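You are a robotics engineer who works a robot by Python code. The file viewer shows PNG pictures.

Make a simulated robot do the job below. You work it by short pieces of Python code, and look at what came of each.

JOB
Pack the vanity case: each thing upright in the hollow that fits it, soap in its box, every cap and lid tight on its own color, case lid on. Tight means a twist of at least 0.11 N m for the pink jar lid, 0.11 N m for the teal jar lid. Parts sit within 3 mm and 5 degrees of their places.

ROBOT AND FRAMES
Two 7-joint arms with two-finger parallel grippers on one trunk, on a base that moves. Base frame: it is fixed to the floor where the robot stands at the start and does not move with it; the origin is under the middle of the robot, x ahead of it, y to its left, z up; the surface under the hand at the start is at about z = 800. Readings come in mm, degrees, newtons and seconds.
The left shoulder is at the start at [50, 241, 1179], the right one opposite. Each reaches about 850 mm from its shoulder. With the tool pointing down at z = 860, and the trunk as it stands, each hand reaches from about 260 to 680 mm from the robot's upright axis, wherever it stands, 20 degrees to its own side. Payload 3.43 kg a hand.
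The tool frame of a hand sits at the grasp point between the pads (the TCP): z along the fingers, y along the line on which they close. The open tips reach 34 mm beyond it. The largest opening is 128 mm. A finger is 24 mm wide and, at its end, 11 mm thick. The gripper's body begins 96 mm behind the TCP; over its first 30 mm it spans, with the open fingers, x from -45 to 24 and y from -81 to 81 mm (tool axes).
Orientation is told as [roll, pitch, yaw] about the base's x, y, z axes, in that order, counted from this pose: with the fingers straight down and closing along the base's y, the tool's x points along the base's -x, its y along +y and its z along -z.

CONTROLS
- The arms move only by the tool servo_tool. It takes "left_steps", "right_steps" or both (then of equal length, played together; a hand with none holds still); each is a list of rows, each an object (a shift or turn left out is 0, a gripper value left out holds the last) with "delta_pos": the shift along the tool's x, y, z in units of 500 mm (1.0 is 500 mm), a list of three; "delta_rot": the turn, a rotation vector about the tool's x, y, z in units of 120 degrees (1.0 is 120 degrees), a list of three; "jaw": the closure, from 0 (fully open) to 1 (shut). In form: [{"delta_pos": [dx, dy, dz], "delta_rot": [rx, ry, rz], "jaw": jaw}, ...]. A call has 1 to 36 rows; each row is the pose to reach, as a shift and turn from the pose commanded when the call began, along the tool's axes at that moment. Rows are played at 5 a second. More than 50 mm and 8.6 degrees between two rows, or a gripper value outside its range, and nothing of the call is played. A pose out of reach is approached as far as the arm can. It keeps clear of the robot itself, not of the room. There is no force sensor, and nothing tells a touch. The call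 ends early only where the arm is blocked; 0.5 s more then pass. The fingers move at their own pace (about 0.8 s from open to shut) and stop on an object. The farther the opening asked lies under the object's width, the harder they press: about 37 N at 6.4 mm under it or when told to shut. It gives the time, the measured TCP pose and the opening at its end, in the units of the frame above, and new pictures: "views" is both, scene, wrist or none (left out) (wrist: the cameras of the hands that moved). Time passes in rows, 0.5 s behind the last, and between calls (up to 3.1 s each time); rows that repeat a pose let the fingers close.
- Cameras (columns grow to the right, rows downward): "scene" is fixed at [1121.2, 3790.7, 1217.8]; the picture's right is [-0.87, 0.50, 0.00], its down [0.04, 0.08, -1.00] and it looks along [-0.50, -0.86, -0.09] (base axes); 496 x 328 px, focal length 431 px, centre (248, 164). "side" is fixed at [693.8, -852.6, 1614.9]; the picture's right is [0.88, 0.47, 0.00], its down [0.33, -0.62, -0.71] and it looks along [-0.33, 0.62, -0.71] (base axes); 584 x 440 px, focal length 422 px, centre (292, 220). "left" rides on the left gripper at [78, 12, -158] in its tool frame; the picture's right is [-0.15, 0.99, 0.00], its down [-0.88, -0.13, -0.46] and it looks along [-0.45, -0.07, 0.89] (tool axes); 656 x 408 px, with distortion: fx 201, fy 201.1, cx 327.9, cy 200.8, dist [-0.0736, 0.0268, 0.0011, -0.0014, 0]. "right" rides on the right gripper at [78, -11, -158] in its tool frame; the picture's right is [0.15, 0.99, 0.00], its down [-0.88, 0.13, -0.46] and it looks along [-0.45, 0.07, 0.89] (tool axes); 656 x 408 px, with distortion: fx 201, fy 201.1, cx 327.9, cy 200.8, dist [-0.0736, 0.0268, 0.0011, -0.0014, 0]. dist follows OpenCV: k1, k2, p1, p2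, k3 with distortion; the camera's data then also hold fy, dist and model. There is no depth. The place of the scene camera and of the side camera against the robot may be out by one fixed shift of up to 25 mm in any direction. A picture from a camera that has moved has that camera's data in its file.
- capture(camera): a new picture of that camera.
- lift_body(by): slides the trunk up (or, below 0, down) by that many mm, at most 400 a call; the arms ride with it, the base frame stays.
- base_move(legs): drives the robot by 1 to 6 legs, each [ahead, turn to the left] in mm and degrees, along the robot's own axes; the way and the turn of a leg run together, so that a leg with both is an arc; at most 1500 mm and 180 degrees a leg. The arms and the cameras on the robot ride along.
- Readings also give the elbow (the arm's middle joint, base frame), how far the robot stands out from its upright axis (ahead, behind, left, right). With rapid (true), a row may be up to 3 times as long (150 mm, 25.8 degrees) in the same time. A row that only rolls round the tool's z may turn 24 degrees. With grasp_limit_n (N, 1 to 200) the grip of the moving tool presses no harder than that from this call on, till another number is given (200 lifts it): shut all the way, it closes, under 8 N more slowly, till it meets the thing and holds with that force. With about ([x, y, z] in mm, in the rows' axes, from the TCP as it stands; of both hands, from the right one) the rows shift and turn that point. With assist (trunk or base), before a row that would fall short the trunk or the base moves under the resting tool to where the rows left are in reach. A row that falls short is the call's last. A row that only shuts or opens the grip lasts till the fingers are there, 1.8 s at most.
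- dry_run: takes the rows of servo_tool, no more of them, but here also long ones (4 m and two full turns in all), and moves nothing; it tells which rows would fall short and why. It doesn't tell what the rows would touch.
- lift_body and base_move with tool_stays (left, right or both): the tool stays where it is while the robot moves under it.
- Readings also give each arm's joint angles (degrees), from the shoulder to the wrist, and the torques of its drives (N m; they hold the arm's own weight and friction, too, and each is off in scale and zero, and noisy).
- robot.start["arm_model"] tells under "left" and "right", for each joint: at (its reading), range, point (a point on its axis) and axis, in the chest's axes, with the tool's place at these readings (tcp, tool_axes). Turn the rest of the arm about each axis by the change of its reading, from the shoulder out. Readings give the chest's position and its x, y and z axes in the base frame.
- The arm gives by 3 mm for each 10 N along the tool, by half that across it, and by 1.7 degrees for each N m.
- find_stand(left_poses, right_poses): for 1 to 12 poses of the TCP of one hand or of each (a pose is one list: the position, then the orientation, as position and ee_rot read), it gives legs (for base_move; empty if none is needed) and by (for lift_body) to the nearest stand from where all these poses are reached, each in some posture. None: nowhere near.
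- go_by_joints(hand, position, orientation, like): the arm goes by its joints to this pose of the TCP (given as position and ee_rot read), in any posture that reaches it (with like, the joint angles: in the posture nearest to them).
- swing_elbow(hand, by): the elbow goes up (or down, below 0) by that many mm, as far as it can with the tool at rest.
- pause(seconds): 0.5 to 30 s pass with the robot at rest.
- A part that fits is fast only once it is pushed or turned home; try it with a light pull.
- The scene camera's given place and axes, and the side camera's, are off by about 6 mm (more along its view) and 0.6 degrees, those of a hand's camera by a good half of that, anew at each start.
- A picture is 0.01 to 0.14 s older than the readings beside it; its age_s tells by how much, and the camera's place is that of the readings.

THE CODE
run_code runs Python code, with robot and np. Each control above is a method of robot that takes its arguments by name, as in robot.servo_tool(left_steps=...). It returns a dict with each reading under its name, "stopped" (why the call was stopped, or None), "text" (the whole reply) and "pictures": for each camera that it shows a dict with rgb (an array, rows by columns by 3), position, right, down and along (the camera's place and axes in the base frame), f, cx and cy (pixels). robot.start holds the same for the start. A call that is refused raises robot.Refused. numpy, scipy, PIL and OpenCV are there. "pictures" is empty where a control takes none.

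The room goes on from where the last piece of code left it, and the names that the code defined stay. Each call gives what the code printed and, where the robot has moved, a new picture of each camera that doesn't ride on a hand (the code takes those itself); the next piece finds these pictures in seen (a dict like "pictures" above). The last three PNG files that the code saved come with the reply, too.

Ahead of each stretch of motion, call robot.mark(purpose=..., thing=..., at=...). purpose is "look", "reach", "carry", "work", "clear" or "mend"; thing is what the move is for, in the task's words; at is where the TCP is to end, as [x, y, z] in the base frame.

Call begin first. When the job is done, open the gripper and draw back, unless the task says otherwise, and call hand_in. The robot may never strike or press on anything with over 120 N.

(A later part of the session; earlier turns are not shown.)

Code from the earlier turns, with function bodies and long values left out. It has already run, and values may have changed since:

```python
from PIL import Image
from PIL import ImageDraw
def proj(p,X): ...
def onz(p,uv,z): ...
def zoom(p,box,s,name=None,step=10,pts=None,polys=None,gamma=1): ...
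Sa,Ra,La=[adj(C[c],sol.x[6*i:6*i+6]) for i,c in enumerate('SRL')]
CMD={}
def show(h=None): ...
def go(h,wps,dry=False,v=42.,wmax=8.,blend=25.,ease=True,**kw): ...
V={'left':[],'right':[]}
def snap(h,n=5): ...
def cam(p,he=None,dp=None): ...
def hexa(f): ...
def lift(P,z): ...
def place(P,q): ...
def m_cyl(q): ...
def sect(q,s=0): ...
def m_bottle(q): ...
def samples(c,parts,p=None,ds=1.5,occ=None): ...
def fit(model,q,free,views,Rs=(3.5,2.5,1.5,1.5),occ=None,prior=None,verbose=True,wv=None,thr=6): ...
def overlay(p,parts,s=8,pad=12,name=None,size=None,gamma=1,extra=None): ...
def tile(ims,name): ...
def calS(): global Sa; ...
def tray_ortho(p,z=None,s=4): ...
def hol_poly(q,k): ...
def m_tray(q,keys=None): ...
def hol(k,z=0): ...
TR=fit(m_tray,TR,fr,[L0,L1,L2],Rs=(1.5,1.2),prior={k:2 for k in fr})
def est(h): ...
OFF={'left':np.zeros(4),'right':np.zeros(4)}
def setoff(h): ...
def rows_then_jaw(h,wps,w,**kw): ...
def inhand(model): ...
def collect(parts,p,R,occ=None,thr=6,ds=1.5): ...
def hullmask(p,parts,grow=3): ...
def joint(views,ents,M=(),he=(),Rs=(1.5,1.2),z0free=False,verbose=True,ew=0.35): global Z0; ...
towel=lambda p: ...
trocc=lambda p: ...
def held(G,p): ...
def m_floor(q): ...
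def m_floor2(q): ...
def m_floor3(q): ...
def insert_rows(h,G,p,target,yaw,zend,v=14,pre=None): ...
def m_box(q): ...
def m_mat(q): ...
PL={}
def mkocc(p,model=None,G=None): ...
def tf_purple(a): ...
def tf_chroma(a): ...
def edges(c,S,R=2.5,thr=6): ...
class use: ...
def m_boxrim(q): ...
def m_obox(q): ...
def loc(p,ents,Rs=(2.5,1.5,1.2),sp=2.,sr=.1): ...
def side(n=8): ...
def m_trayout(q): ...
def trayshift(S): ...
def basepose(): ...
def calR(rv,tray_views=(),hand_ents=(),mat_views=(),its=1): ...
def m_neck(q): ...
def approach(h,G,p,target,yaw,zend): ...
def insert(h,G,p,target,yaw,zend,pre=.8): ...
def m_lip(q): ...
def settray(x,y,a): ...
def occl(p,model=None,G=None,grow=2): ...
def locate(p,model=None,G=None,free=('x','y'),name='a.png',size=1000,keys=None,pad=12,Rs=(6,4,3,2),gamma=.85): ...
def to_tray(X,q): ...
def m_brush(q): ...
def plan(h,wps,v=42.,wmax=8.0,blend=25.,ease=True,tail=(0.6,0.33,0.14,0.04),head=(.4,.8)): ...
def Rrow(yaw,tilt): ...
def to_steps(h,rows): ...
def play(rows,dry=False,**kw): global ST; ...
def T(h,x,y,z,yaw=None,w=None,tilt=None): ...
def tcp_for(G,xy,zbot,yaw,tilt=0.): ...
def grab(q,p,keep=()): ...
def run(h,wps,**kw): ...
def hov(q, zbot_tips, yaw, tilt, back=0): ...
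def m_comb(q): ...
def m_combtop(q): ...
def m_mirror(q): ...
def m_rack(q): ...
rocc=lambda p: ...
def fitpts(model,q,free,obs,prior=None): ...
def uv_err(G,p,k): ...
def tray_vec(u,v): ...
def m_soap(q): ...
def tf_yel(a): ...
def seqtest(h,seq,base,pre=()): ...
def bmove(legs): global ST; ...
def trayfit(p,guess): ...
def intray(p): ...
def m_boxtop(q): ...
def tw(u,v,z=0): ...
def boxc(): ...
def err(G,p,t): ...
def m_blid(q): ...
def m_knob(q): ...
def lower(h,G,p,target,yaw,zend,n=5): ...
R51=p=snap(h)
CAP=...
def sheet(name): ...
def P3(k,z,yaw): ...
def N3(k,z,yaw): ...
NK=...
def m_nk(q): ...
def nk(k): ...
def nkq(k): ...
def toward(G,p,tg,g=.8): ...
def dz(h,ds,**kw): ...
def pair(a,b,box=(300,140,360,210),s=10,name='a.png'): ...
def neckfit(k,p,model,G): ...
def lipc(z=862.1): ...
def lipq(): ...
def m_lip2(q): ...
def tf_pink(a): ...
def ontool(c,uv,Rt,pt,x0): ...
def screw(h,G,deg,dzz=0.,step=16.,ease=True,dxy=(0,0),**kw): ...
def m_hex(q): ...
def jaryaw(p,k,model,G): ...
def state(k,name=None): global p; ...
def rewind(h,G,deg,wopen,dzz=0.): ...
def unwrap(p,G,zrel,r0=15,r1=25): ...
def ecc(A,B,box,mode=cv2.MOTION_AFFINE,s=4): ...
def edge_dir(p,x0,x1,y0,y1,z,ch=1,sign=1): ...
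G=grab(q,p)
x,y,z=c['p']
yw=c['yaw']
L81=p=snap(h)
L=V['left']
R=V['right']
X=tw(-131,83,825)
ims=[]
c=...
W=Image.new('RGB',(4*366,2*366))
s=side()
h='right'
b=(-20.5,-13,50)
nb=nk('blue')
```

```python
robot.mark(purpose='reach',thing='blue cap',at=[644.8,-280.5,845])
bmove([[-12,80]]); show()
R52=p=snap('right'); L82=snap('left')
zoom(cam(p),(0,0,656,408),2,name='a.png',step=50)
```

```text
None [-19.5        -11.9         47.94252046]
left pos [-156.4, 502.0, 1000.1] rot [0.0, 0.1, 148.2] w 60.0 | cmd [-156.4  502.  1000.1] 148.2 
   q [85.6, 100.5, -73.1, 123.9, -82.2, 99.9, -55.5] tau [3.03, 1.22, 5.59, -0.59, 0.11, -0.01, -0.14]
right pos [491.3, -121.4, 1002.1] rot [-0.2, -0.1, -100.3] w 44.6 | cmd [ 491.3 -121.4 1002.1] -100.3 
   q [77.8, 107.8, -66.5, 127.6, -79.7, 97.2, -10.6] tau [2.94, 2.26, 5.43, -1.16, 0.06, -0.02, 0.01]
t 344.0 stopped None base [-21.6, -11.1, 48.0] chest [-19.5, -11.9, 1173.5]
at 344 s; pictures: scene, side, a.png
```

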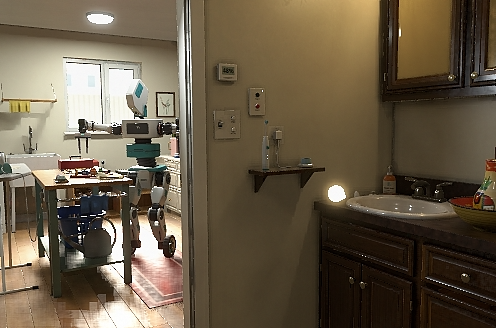

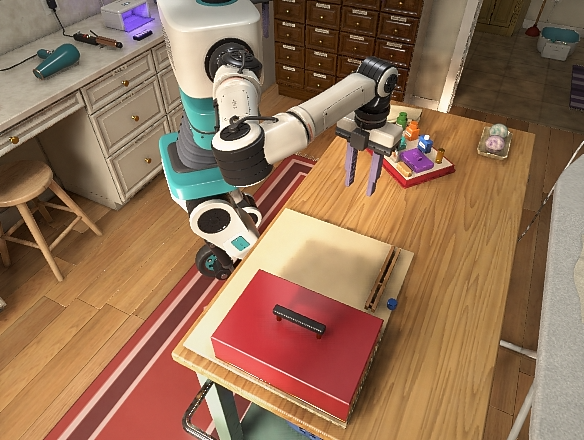

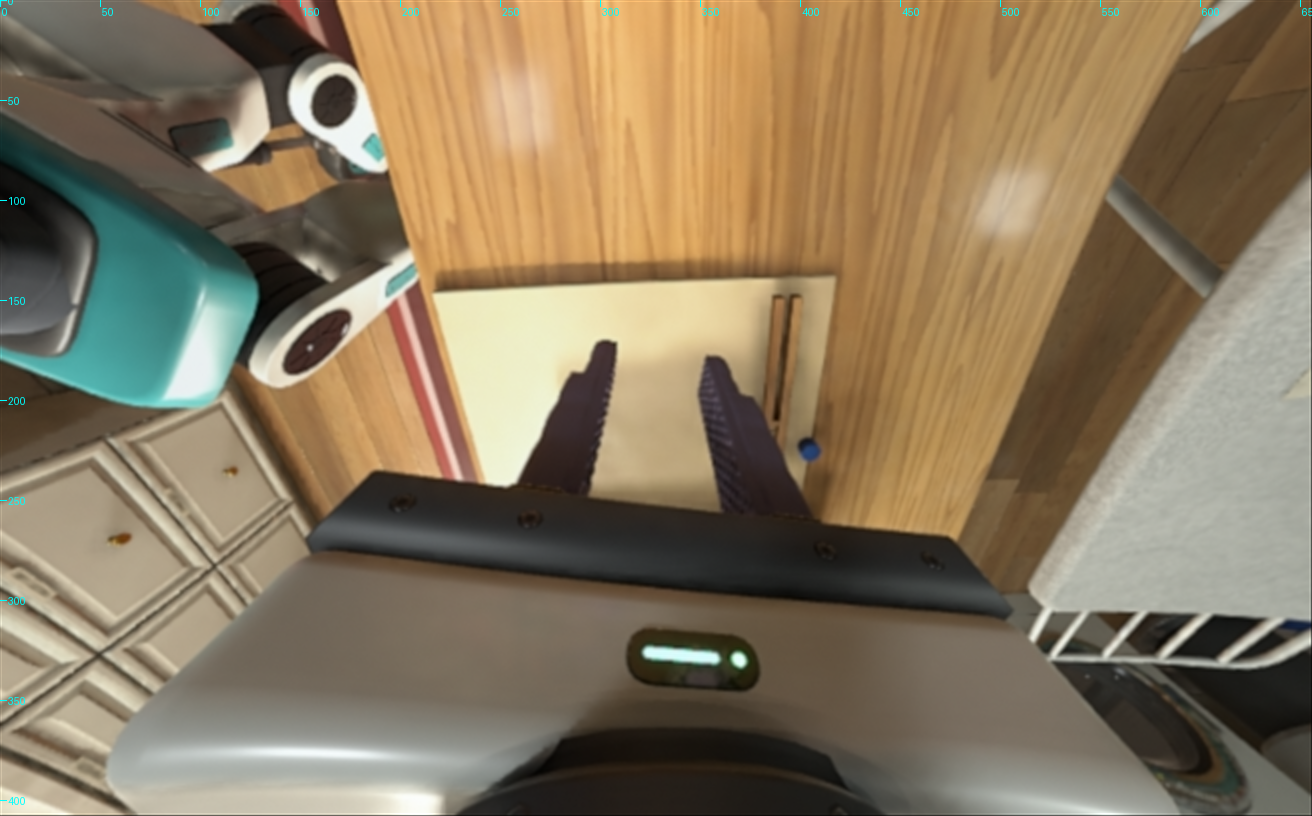

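```python
h='right'; q=CAP['blue']
ok=run(h,[(q['x']-18,q['y']+20,945,-165,38),(q['x'],q['y'],878,-178,36)],blend=55)
R53=p=snap(h); setoff(h)
q2=fit(m_cyl,q,['x','y'],[p],Rs=(2.5,1.5,1.5))
with use(tf_chroma): q3=fit(m_cyl,q,['x','y','d'],[p],Rs=(2.5,1.5,1.5))
overlay(p,m_cyl(q2),size=700,pad=35,name='a.png')
```

```text
14 rows: every row is in reach
right pos [645.7, -280.7, 878.0] rot [0.1, -0.1, -178.0] w 36.6 | cmd [ 644.8 -280.5  878. ] -178.0 
   q [67.4, 106.4, -86.0, 84.8, -81.9, 73.1, 23.4] tau [2.1, 5.06, 6.42, -0.8, -0.05, 0.1, 0.06]
t 347.2 stopped None base [-21.7, -11.1, 48.1] chest [-18.1, -10.3, 1170.6]
est [ 644.56 -280.02  878.66] [ 9.0000e-02 -8.0000e-02 -1.7801e+02] off [-0.24  0.52  0.66 -0.01]
{'x': 645.72, 'y': -279.87} n [42] rms 0.34
{'x': 645.69, 'y': -279.72, 'd': 18.93} n [39] rms 0.53
at 347 s; pictures: scene, side, a.png
```

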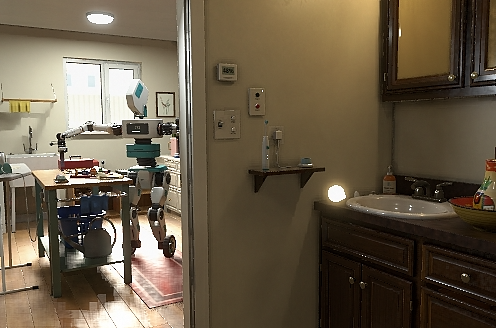

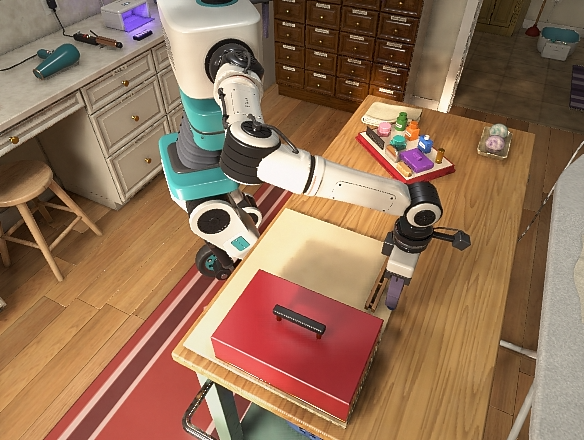

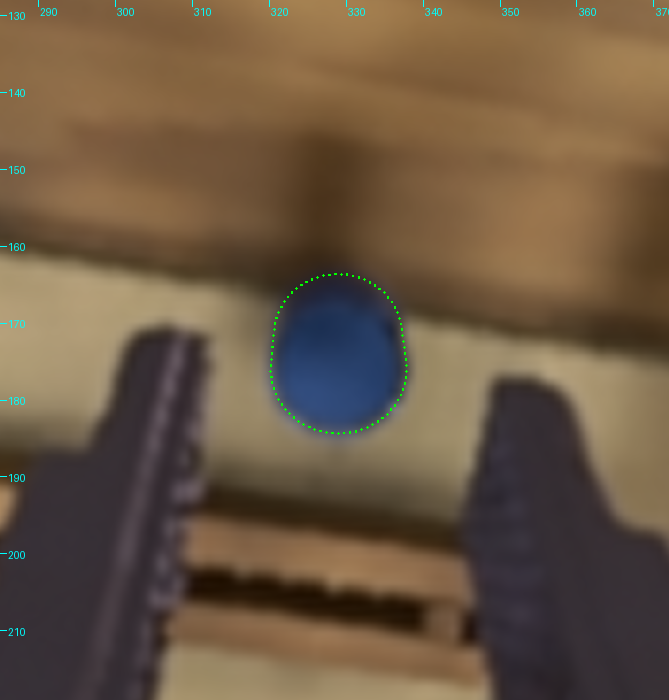

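```python
q.update(x=q2['x'],y=q2['y'],z=807.8,h=16.3,d=20.3)
rows=rows_then_jaw(h,[T(h,q['x'],q['y'],845.3,-178,32)],0,v=16)
play({h:rows},grasp_limit_n=30); show(h)
R54=p=snap(h); setoff(h)
G=grab(q,p); print(G); G.update(y=0)
joint([],[dict(model=m_cyl,q=G,free=['x','y'],views=[p],hand=True,ew=1)],Rs=(2,1.5,1.5))
overlay(p,inhand(m_cyl)(G,p),size=600,pad=20,name='b.png')
n=nk('blue'); OFF[h]=np.array([0,0,0,0.])
wps=[(645,-278,920,-178),T(h,n[0]+22,n[1]-130,958,-170),T(h,n[0],n[1],930,-168)]
r=go(h,wps,dry=True,blend=[45,70])
```

```text
right pos [645.1, -280.9, 844.6] rot [0.0, -0.1, -178.0] w 20.1 | cmd [ 646.  -280.4  844.6] -178.0 
   q [65.5, 104.1, -90.2, 82.9, -80.6, 67.2, 22.8] tau [2.76, 5.97, 6.04, -1.22, 0.0, 0.07, 0.05]
t 349.6 stopped None base [-21.7, -11.1, 48.1] chest [-18.1, -10.3, 1170.6]
est [ 644.45 -280.17  844.56] [-2.0000e-02 -1.0000e-01 -1.7795e+02] off [-1.52  0.22 -0.07  0.03]
{'x': np.float64(-1.3473733277441358), 'y': np.float64(-0.2495065838499237), 'z': np.float64(-36.76270676289119), 'd': 20.3, 'h': 16.3, 'a': np.float64(177.95251840106732), 'ry': np.float64(0.09742533935322835), 'rx': np.float64(0.015513927521388566)}
{'x': (-0.09, 0.16), 'y': (0.2, 0.51)} [12]
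20 rows: every row is in reach
at 350 s; pictures: scene, side, b.png
```

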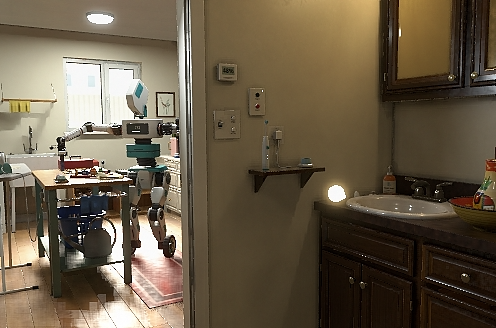

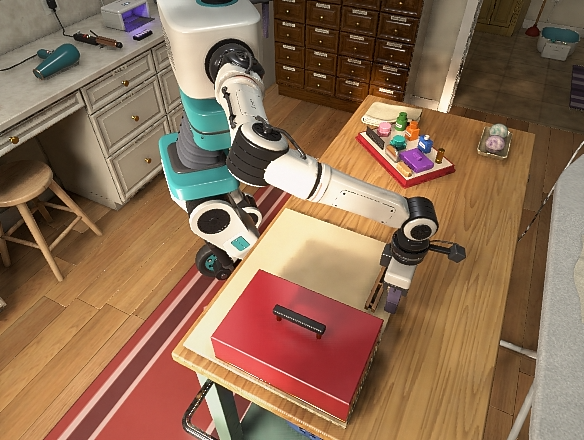

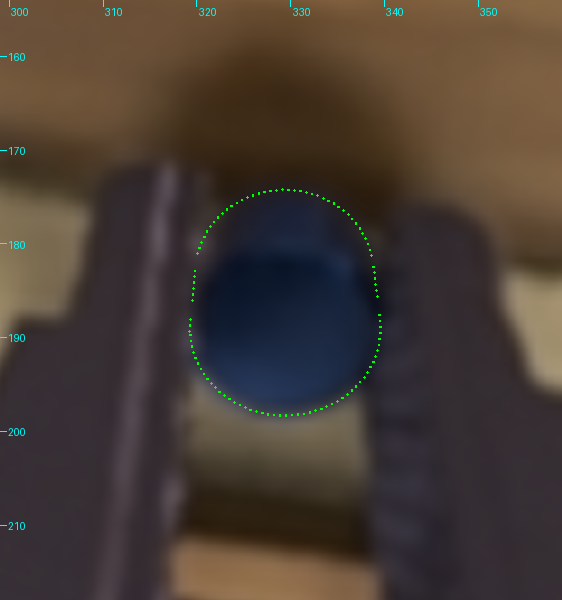

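```python
robot.mark(purpose='carry',thing='blue cap',at=[n[0],n[1],901])
go(h,wps,blend=[45,70]); show(h)
R55=p=snap(h); locate(p,m_cyl,G,free=('x','y'),name='b.png',size=1000); print(err(G,p,nk('blue')))
nf=neckfit('blue',p,m_cyl,G)
overlay(p,m_nk(nkq('blue')),size=700,pad=25,name='a.png',extra=inhand(m_cyl)(G,p))
```

```text
right pos [554.9, 308.6, 927.1] rot [0.1, 0.1, -167.9] w 20.1 | cmd [555.9 308.5 930. ] -168.0 
   q [83.5, 20.1, -76.7, 48.2, -102.0, 94.0, 62.7] tau [17.9, -0.52, 4.46, 0.79, -0.1, -0.01, 0.07]
t 354.1 stopped None base [-21.7, -11.1, 48.1] chest [-19.6, -11.7, 1176.8]
{'x': (0.4, 0.15), 'y': (0.21, 0.38)} [12]
tray 498.27 286.61 -38.51
loc dp [ 0.05  0.02  0.21 -0.01  0.    0.01] sd [0.22 0.29 0.87] n 174 mad 0.11
est [554.22 309.29 928.05] [ 6.0000e-02  9.0000e-02 -1.6789e+02] off [-1.69  0.82 -1.95  0.11]
held bottom [553.94 308.97 891.29]
[ -0.02   1.49 -17.34]
model 29.62 53.65
{'x': 29.69, 'y': 54.33} n [24] rms 0.58
at 354 s; pictures: scene, side, b.png, a.png
```

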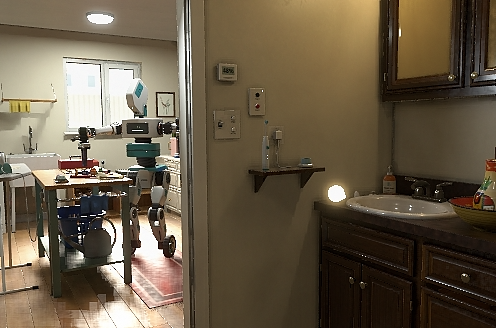

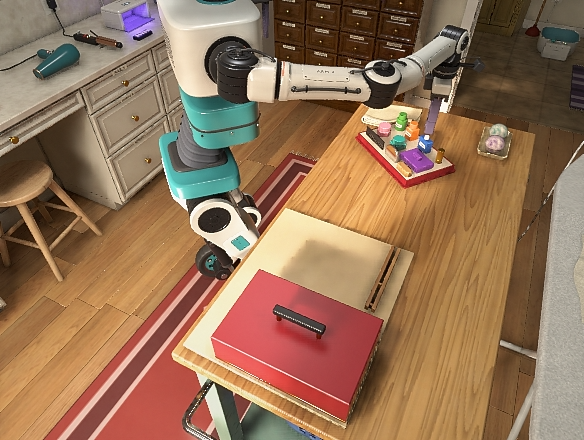

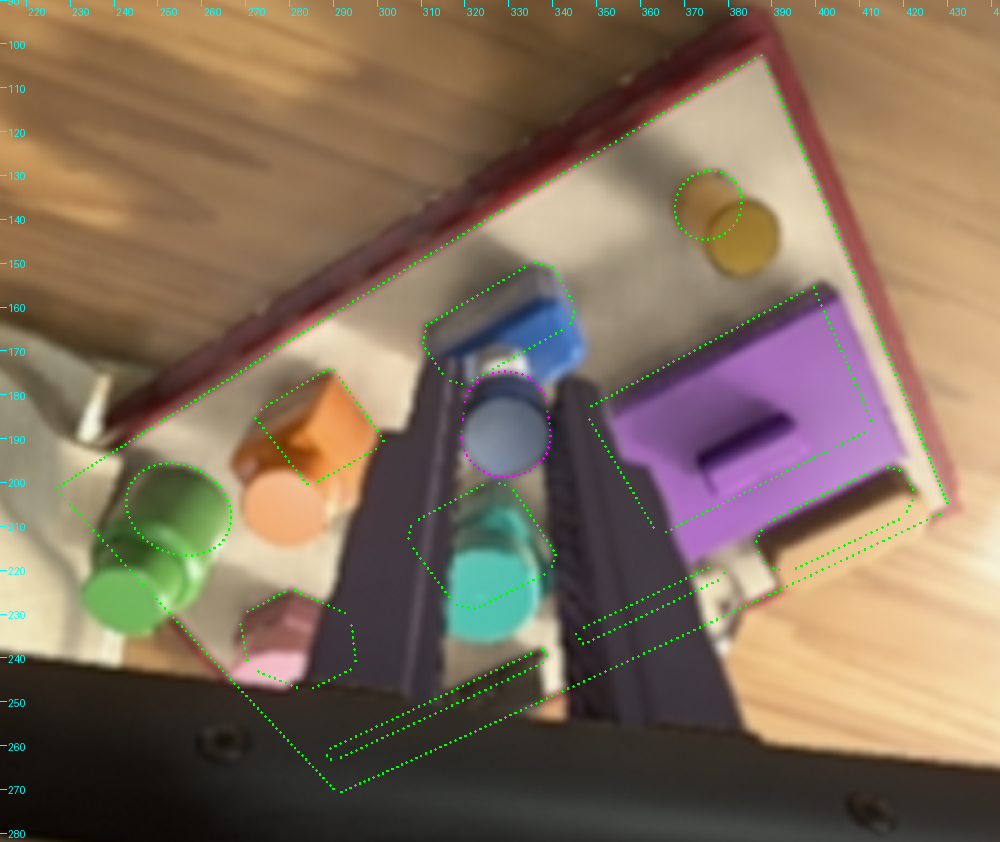

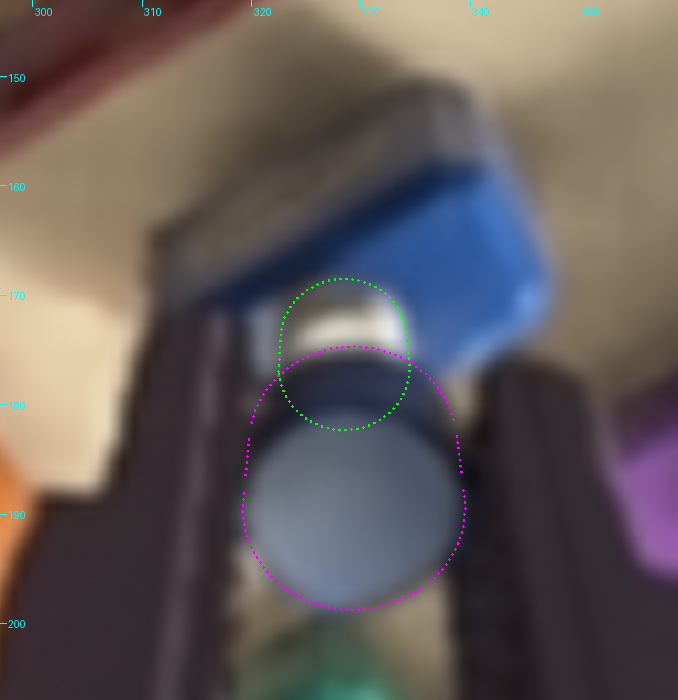

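```python
NK['blue'].update(x=29.65,y=53.8); G.update(x=.3,y=.1)
approach(h,G,p,toward(G,p,nk('blue'),.7),None,876.8)
R56=p=snap(h); locate(p,m_cyl,G,free=(),name=None); print(err(G,p,nk('blue')))
overlay(p,m_nk(nkq('blue')),size=600,pad=22,name='a.png',extra=inhand(m_cyl)(G,p))
```

```text
correction [  0.67   0.8  -14.49] yaw 0
right pos [555.4, 308.3, 913.7] rot [0.2, 0.1, -167.9] w 20.1 | cmd [556.6 309.3 915.5] -168.0 
   q [82.2, 20.3, -77.0, 48.3, -102.4, 92.7, 62.8] tau [17.57, 0.09, 4.63, 0.99, 0.03, -0.02, 0.0]
t 355.0 stopped None base [-21.7, -11.1, 48.1] chest [-19.6, -11.6, 1176.8]
tray 498.19 286.06 -38.4
loc dp [ 0.09 -0.01  0.16 -0.02  0.    0.02] sd [0.2  0.31 0.95] n 188 mad 0.13
est [554.56 307.91 914.35] [ 1.7000e-01  1.0000e-01 -1.6786e+02] off [-2.03 -1.37 -1.16  0.14]
held bottom [554.37 307.65 877.59]
[-0.96  1.98 -3.64]
at 355 s; pictures: scene, side, a.png
```

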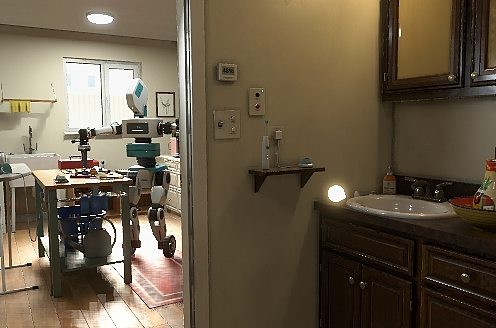

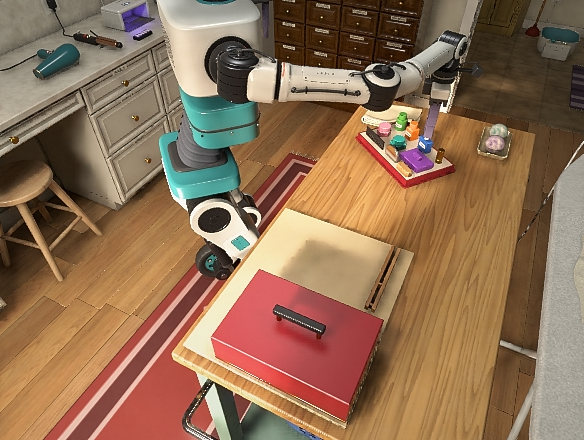

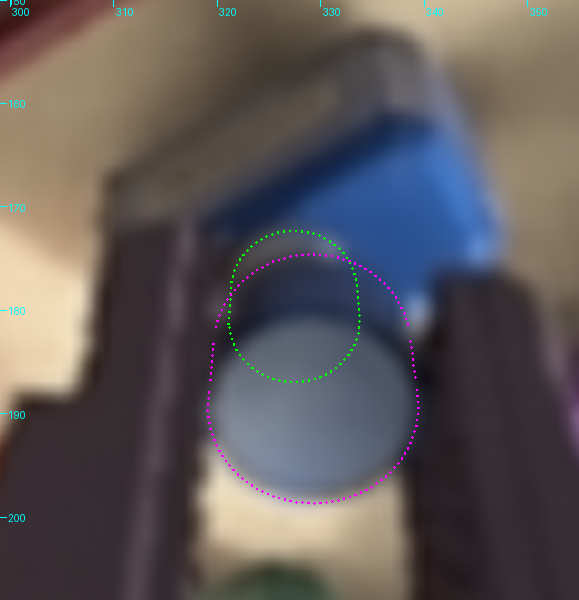

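```python
lower(h,G,p,toward(G,p,nk('blue'),.75),None,876.,n=2)
R57=p=snap(h); locate(p,m_cyl,G,free=(),name=None); print(err(G,p,nk('blue')))
overlay(p,m_nk(nkq('blue')),size=600,pad=22,name='a.png',extra=inhand(m_cyl)(G,p))
```

```text
correction [ 0.36  1.61 -1.59] yaw 0
right pos [556.0, 309.2, 912.1] rot [0.2, 0.1, -167.9] w 20.1 | cmd [556.9 310.9 913.9] -168.0 
   q [82.2, 19.7, -77.1, 47.3, -102.5, 92.5, 62.3] tau [17.14, -0.3, 4.57, 1.42, -0.02, -0.03, 0.06]
t 355.7 stopped None base [-21.7, -11.1, 48.1] chest [-19.7, -11.6, 1176.8]
tray 498.29 285.67 -38.41
loc dp [ 0.04  0.01  0.08 -0.02  0.    0.01] sd [0.2  0.31 0.96] n 188 mad 0.11
est [555.25 309.44 912.95] [ 1.7000e-01  1.3000e-01 -1.6787e+02] off [-1.7  -1.45 -0.97  0.13]
held bottom [555.08 309.19 876.19]
[-0.23  0.09 -2.24]
at 356 s; pictures: scene, side, a.png
```

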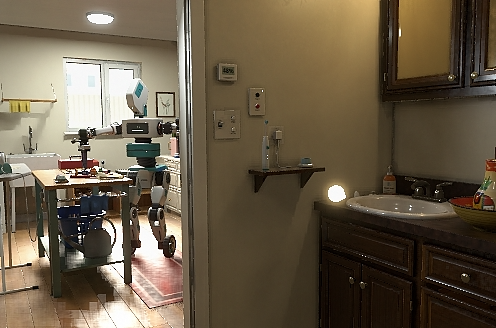

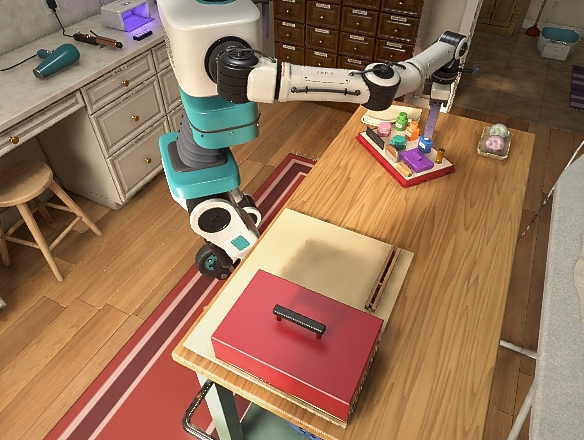

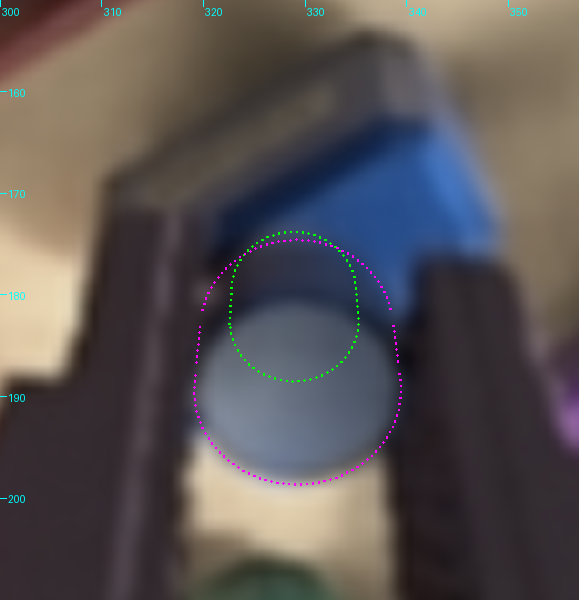

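```python
lower(h,G,p,toward(G,p,nk('blue'),0.),None,868.)
R58=p=snap(h); locate(p,m_cyl,G,free=(),name=None); print(err(G,p,nk('blue')))
overlay(p,m_nk(nkq('blue')),size=600,pad=22,name='a.png',extra=inhand(m_cyl)(G,p))
```

```text
correction [ 0.    0.   -8.19] yaw 0
right pos [555.8, 311.1, 904.2] rot [0.1, 0.2, -167.9] w 20.1 | cmd [556.9 310.9 905.7] -168.0 
   q [81.6, 19.1, -77.3, 46.2, -102.7, 91.5, 61.9] tau [17.16, 0.11, 4.47, 1.27, -0.05, -0.03, 0.07]
t 357.2 stopped None base [-21.7, -11.1, 48.1] chest [-19.7, -11.6, 1176.8]
tray 498.16 285.02 -38.39
loc dp [ 0.1  -0.01  0.17 -0.02  0.    0.02] sd [0.2  0.32 0.95] n 190 mad 0.14
est [555.23 311.05 904.77] [ 9.0000e-02  1.5000e-01 -1.6782e+02] off [-1.72  0.16 -0.97  0.18]
held bottom [555.06 310.85 868.  ]
[ 1.09 -1.78  5.95]
at 357 s; pictures: scene, side, a.png
```

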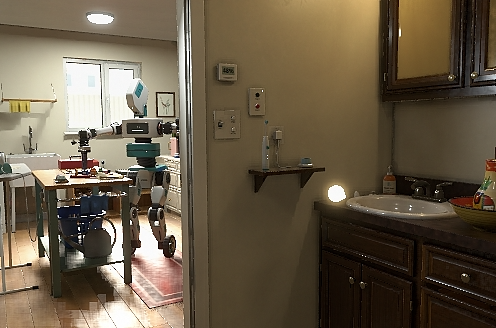

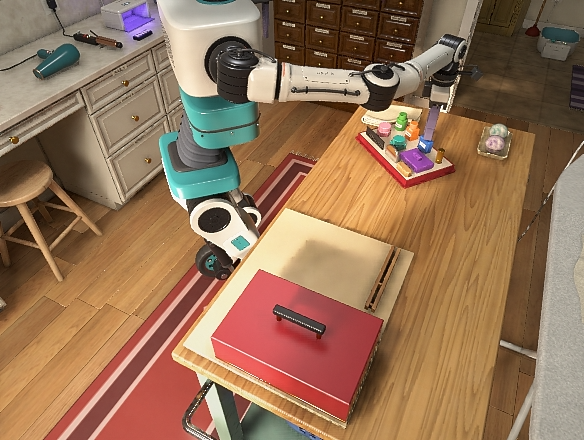

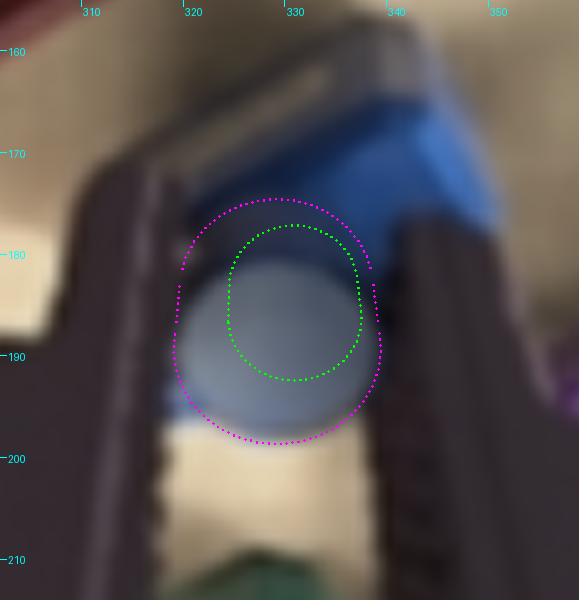

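```python
robot.mark(purpose='work',thing='blue cap',at=[555,309.5,900])
c=CMD[h]; x,y,z=c['p']; yw=c['yaw']; d=(nk('blue')-held(G,p))*.45
play({h:np.array([[x+d[0],y+d[1],z-t,yw,0] for t in (1,3,5.5,8.5,10.5,11.3)])}); show(h)
R59=p=snap(h); locate(p,m_cyl,G,free=(),name=None); e=err(G,p,nk('blue')); print(e, OFF[h])
if e[2]>8 and OFF[h][2]>4:
    dz(h,np.array([.3,.6,.88,1])*(OFF[h][2]+8))
    R60=p=snap(h); locate(p,m_cyl,G,free=(),name=None); print(err(G,p,nk('blue')))
    pair(R59,R60)
```

```text
right pos [556.0, 310.3, 898.4] rot [-0.2, 0.4, -167.9] w 20.1 | cmd [556.8 310.  894.4] -168.0 
   q [80.9, 19.5, -77.4, 46.7, -102.9, 90.7, 62.0] tau [11.23, -0.21, 2.58, 0.86, 0.12, 0.0, 0.07]
t 358.7 stopped None base [-21.6, -11.1, 48.1] chest [-19.8, -12.1, 1176.6]
tray 498.21 286.42 -38.3
loc dp [ 0.04  0.01  0.09 -0.02  0.    0.01] sd [0.19 0.31 0.95] n 195 mad 0.11
est [554.98 310.15 898.56] [  -0.19    0.3  -167.86] off [-1.85  0.2   4.13  0.14]
held bottom [554.86 310.15 861.8 ]
[-0.11  0.06 12.15] [-1.85482353  0.20047142  4.1283612   0.13599022]
right pos [556.2, 310.1, 905.0] rot [-0.2, 0.3, -167.9] w 20.1 | cmd [556.8 310.  906.6] -168.0 
   q [81.4, 20.0, -77.3, 47.8, -102.6, 91.5, 62.5] tau [17.39, 0.7, 4.85, 1.02, -0.1, 0.34, 0.0]
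t 359.6 stopped None base [-21.7, -11.1, 48.1] chest [-19.5, -11.7, 1176.2]
tray 499.39 286.5 -38.48
loc dp [ 0.14 -0.06  0.1  -0.02  0.    0.02] sd [0.2  0.31 0.95] n 193 mad 0.15
est [555.49 310.35 905.09] [  -0.2     0.27 -167.83] off [-1.34  0.4  -1.47  0.17]
held bottom [555.36 310.35 868.33]
[0.67 0.3  5.62]
at 360 s; pictures: scene, side, a.png
```

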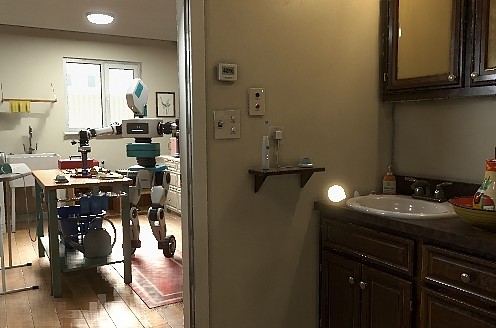

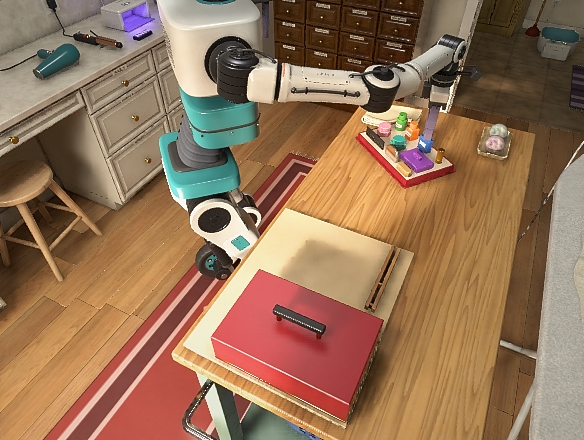

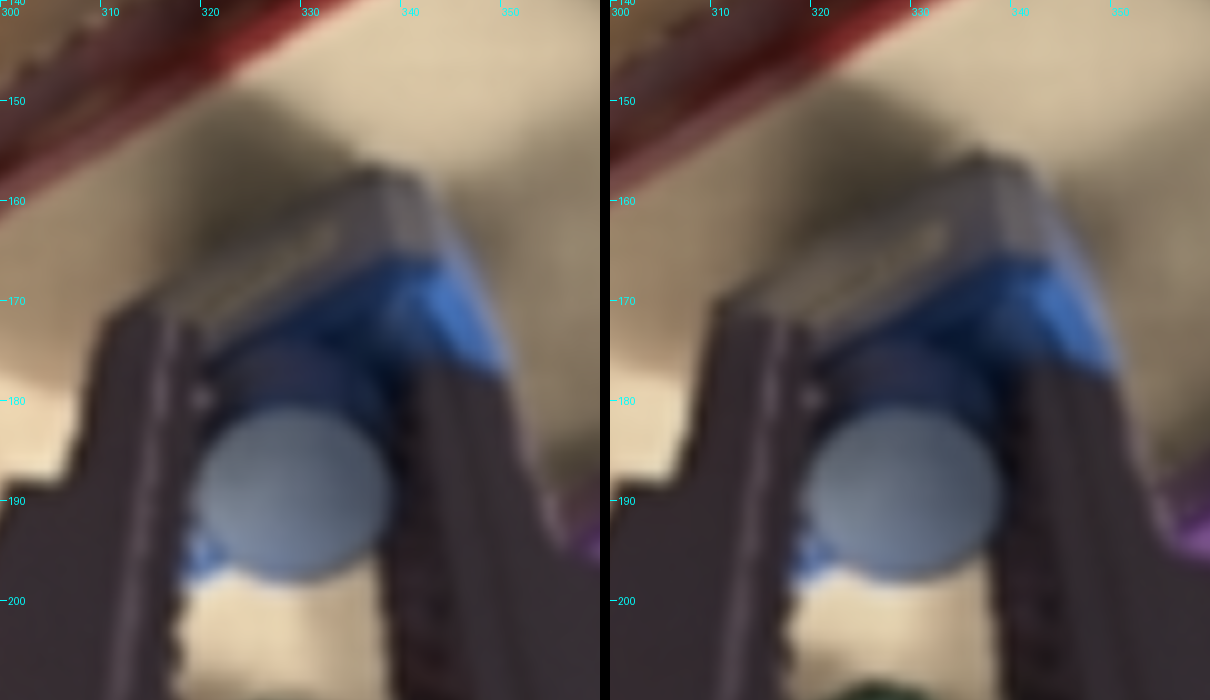

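```python
robot.mark(purpose='clear',thing='blue cap',at=[555.3,310.3,899])
c=CMD[h]; x,y,z=c['p']; yw=c['yaw']
play({h:np.array([[x,y,z-3,yw,0],[x,y,z-6.2,yw,0],[x,y,z-7.3,yw,0],[x,y,z-7.3,yw,34]])}); show(h)
PL['blue'][1].update(H=70,nd=20.3)
R61=p=snap(h); locate(p,None,None,name=None)
def rect(l,w,z): return np.array([[-l/2,-w/2,z],[l/2,-w/2,z],[l/2,w/2,z],[-l/2,w/2,z]])
def m_clid(q): return [('hull',place(np.vstack([rect(q['l'],q['w'],0),rect(q['l'],q['w'],q['h']-1),rect(q['l']-2,q['w']-2,q['h'])]),q))]
def m_handle(q):
    l,w,t=q['hl'],q['hw'],q['ht']; b=q.get('hb',2.5); z1=q['H']; z0=z1-t
    return [('hull',place(np.vstack([rect(l-2*b,w-2*b,z0),rect(l,w-b,z0+b),rect(l-b,w,z0+b),rect(l,w-b,z1-b),rect(l-b,w,z1-b),rect(l-2*b,w-2*b,z1)]),q))]
CL=dict(x=510,y=-469,z=808,a=0,l=278,w=183,h=78,hl=110,hw=20,ht=12,H=120)
D=dict([('L%d'%i,p_) for i,p_ in enumerate(V['left'])]+[('R%d'%i,p_) for i,p_ in enumerate(V['right'])])
X=np.array([510,-469,921.]); Ls=[]
for n_,pp in D.items():
    c=cam(pp); d=X-c['position']
    if d@np.array(c['along'])<0.4*np.linalg.norm(d): continue
    uv=proj(c,X)
    if 15<uv[0]<640 and 10<uv[1]<250: Ls.append((int(np.linalg.norm(d)),n_))
print(sorted(Ls))
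```

```text
right pos [556.9, 308.9, 897.6] rot [-0.1, 0.0, -167.9] w 33.7 | cmd [556.8 310.  899.3] -168.0 
   q [80.9, 19.7, -77.4, 46.9, -102.7, 90.9, 62.0] tau [17.81, 0.17, 4.59, 1.36, 0.0, 0.11, 0.08]
t 361.0 stopped None base [-21.6, -11.1, 48.1] chest [-19.6, -11.8, 1176.3]
tray 499.36 286.63 -38.37
loc dp [ 0.11 -0.06  0.03 -0.02  0.    0.02] sd [0.19 0.31 0.96] n 196 mad 0.11
est [555.93 309.88 897.76] [-9.0000e-02  1.0000e-02 -1.6787e+02] off [-0.9  -0.07 -1.51  0.13]
[(610, 'L1'), (712, 'L0')]
at 361 s; pictures: scene, side
```

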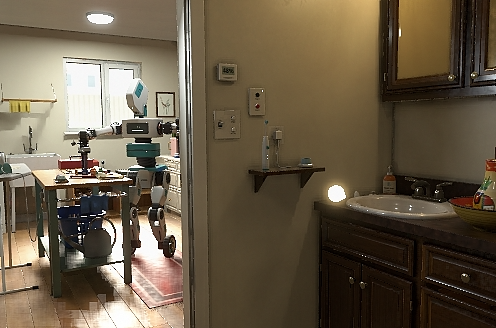

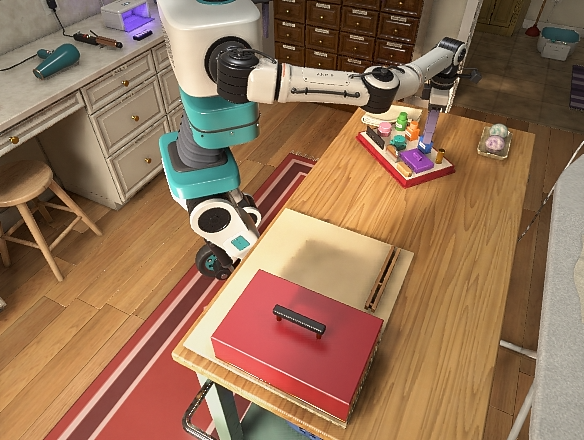

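```python
robot.mark(purpose='reach',thing='case lid',at=[510,-468,940])
c=CMD[h]; x,y,z=c['p']
ok=run(h,[(x,y,955,-168,36),(560,-60,1010,-175,48),(512,-440,1005,-180,52),(510,-468,985,-180,52)],blend=[30,150,30])
R62=p=snap(h); setoff(h)
overlay(p,m_handle(CL)+m_clid(CL),size=1300,pad=15,name='a.png')
```

```text
24 rows: every row is in reach
right pos [508.1, -467.4, 984.1] rot [0.1, 0.1, 180.0] w 51.8 | cmd [ 510. -468.  985.] -180.0 
   q [86.7, 138.5, -81.6, 89.9, -87.6, 96.1, -0.4] tau [-5.47, 0.17, 6.24, -0.22, -0.06, -0.06, 0.09]
t 366.0 stopped None base [-21.7, -11.1, 48.1] chest [-20.0, -12.4, 1171.4]
est [ 507.81 -467.31  984.36] [ 1.1000e-01  8.0000e-02 -1.7999e+02] off [-2.19  0.69 -0.64  0.01]
at 366 s; pictures: scene, side, a.png
```

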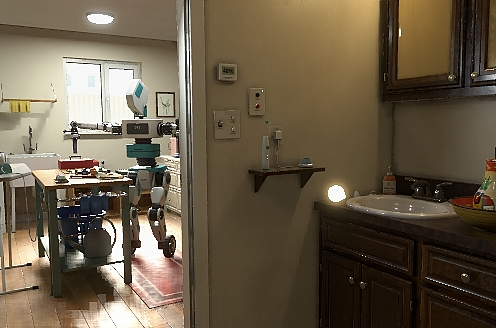

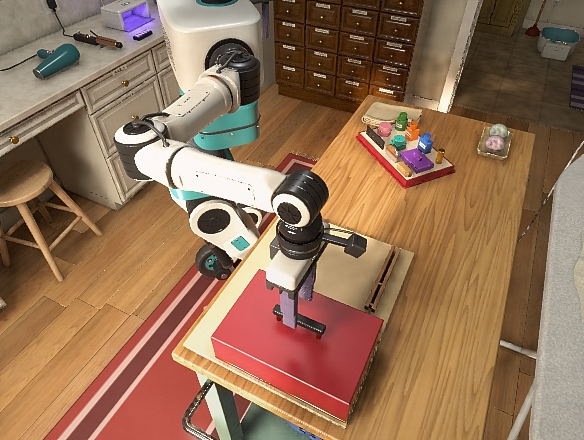

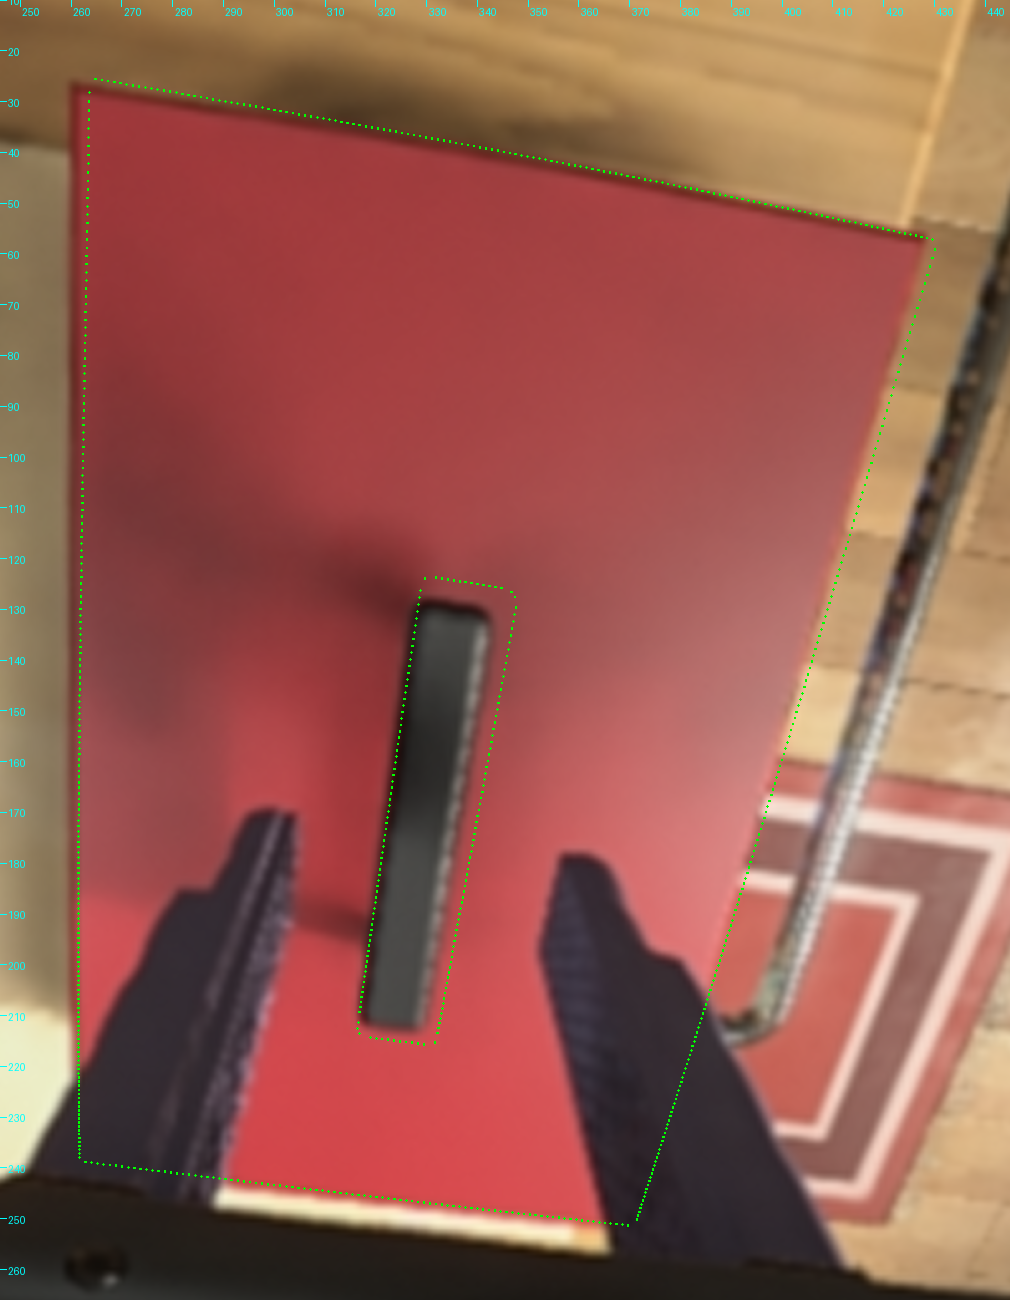

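```python
D['R62']=R62
CL.update(y=-466.5,hl=102,hw=15)
vs=['R62','R51','L35','R53','R44','R43']
CL=fit(m_clid,CL,['x','y','a','l','w','h'],[D[n] for n in vs],Rs=(4,2.5,1.5,1.2))
HQ=fit(m_handle,CL,['x','y','hl','hw','H','ht'],[R62,R51],Rs=(4,2.5,1.5,1.2),prior=dict(ht=2))
W=Image.new('RGB',(1500,1000))
for j,n in enumerate(vs):
    try:
        im=overlay(D[n],m_handle(HQ)+m_clid(CL),size=495,pad=8); ImageDraw.Draw(im).text((60,25),n,fill=(255,255,0)); W.paste(im,(j%3*500,j//3*500))
    except Exception as e: print(n,e)
W.save('a.png')
```

```text
{'x': 508.86, 'y': -466.59, 'a': 0.42, 'l': 277.32, 'w': 180.85, 'h': 83.55} n [277, 185, 186, 115, 118] rms 0.79
{'x': 509.6, 'y': -465.03, 'hl': 101.34, 'hw': 14.02, 'H': 121.97, 'ht': 16.38} n [124, 32] rms 0.41
at 366 s; pictures: a.png
```

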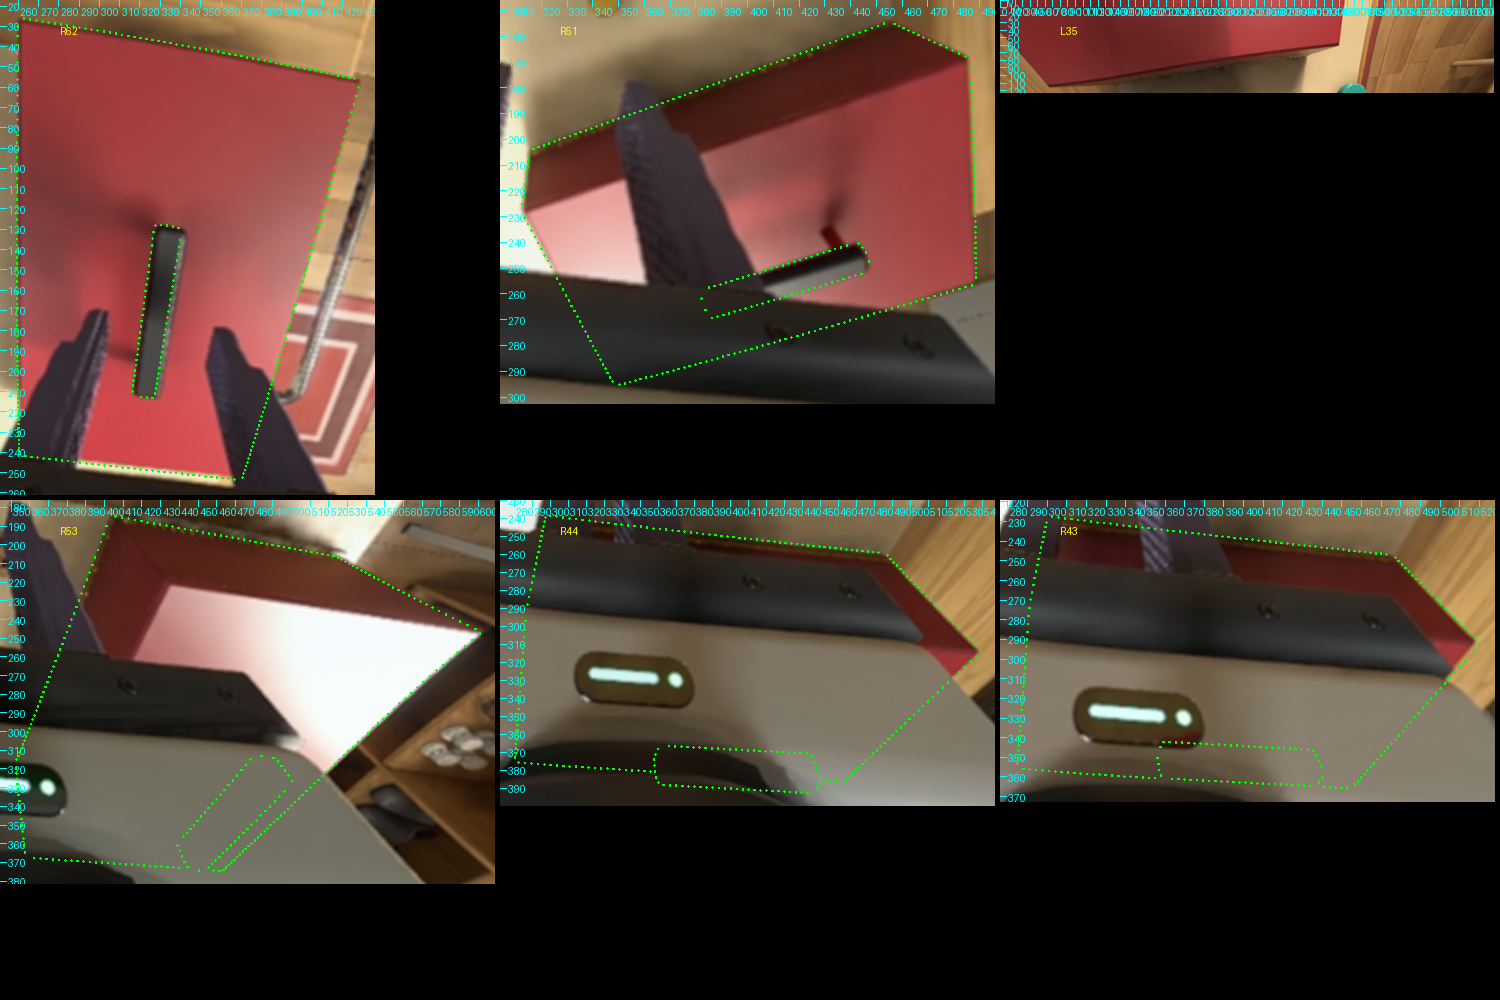

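```python
CL1=fit(m_clid,CL,['x','y','a'],[R62],Rs=(1.5,1.2))
rows=rows_then_jaw(h,[T(h,CL1['x'],CL1['y'],930,-180+CL1['a'],36)],0,v=18)
play({h:rows},grasp_limit_n=200); show(h)
R63=p=snap(h); setoff(h)
overlay(p,m_handle(dict(HQ,y=CL['y'],hw=16))+m_clid(CL1),size=1100,pad=15,name='a.png')
```

```text
{'x': 508.88, 'y': -466.52, 'a': 0.43} n [277] rms 0.3
right pos [512.4, -467.9, 932.1] rot [0.2, -0.1, -179.7] w 17.5 | cmd [ 511.1 -467.2  930.6] -179.6 
   q [90.0, 138.2, -90.8, 90.1, -90.2, 89.3, -0.5] tau [-5.44, -0.27, 6.56, -0.18, 0.03, 0.05, 0.04]
t 368.4 stopped None base [-21.7, -11.1, 48.1] chest [-19.9, -12.4, 1171.4]
est [ 511.32 -467.38  931.4 ] [ 1.8000e-01 -5.0000e-02 -1.7967e+02] off [ 0.24 -0.16  0.76 -0.09]
at 368 s; pictures: scene, side, a.png
```

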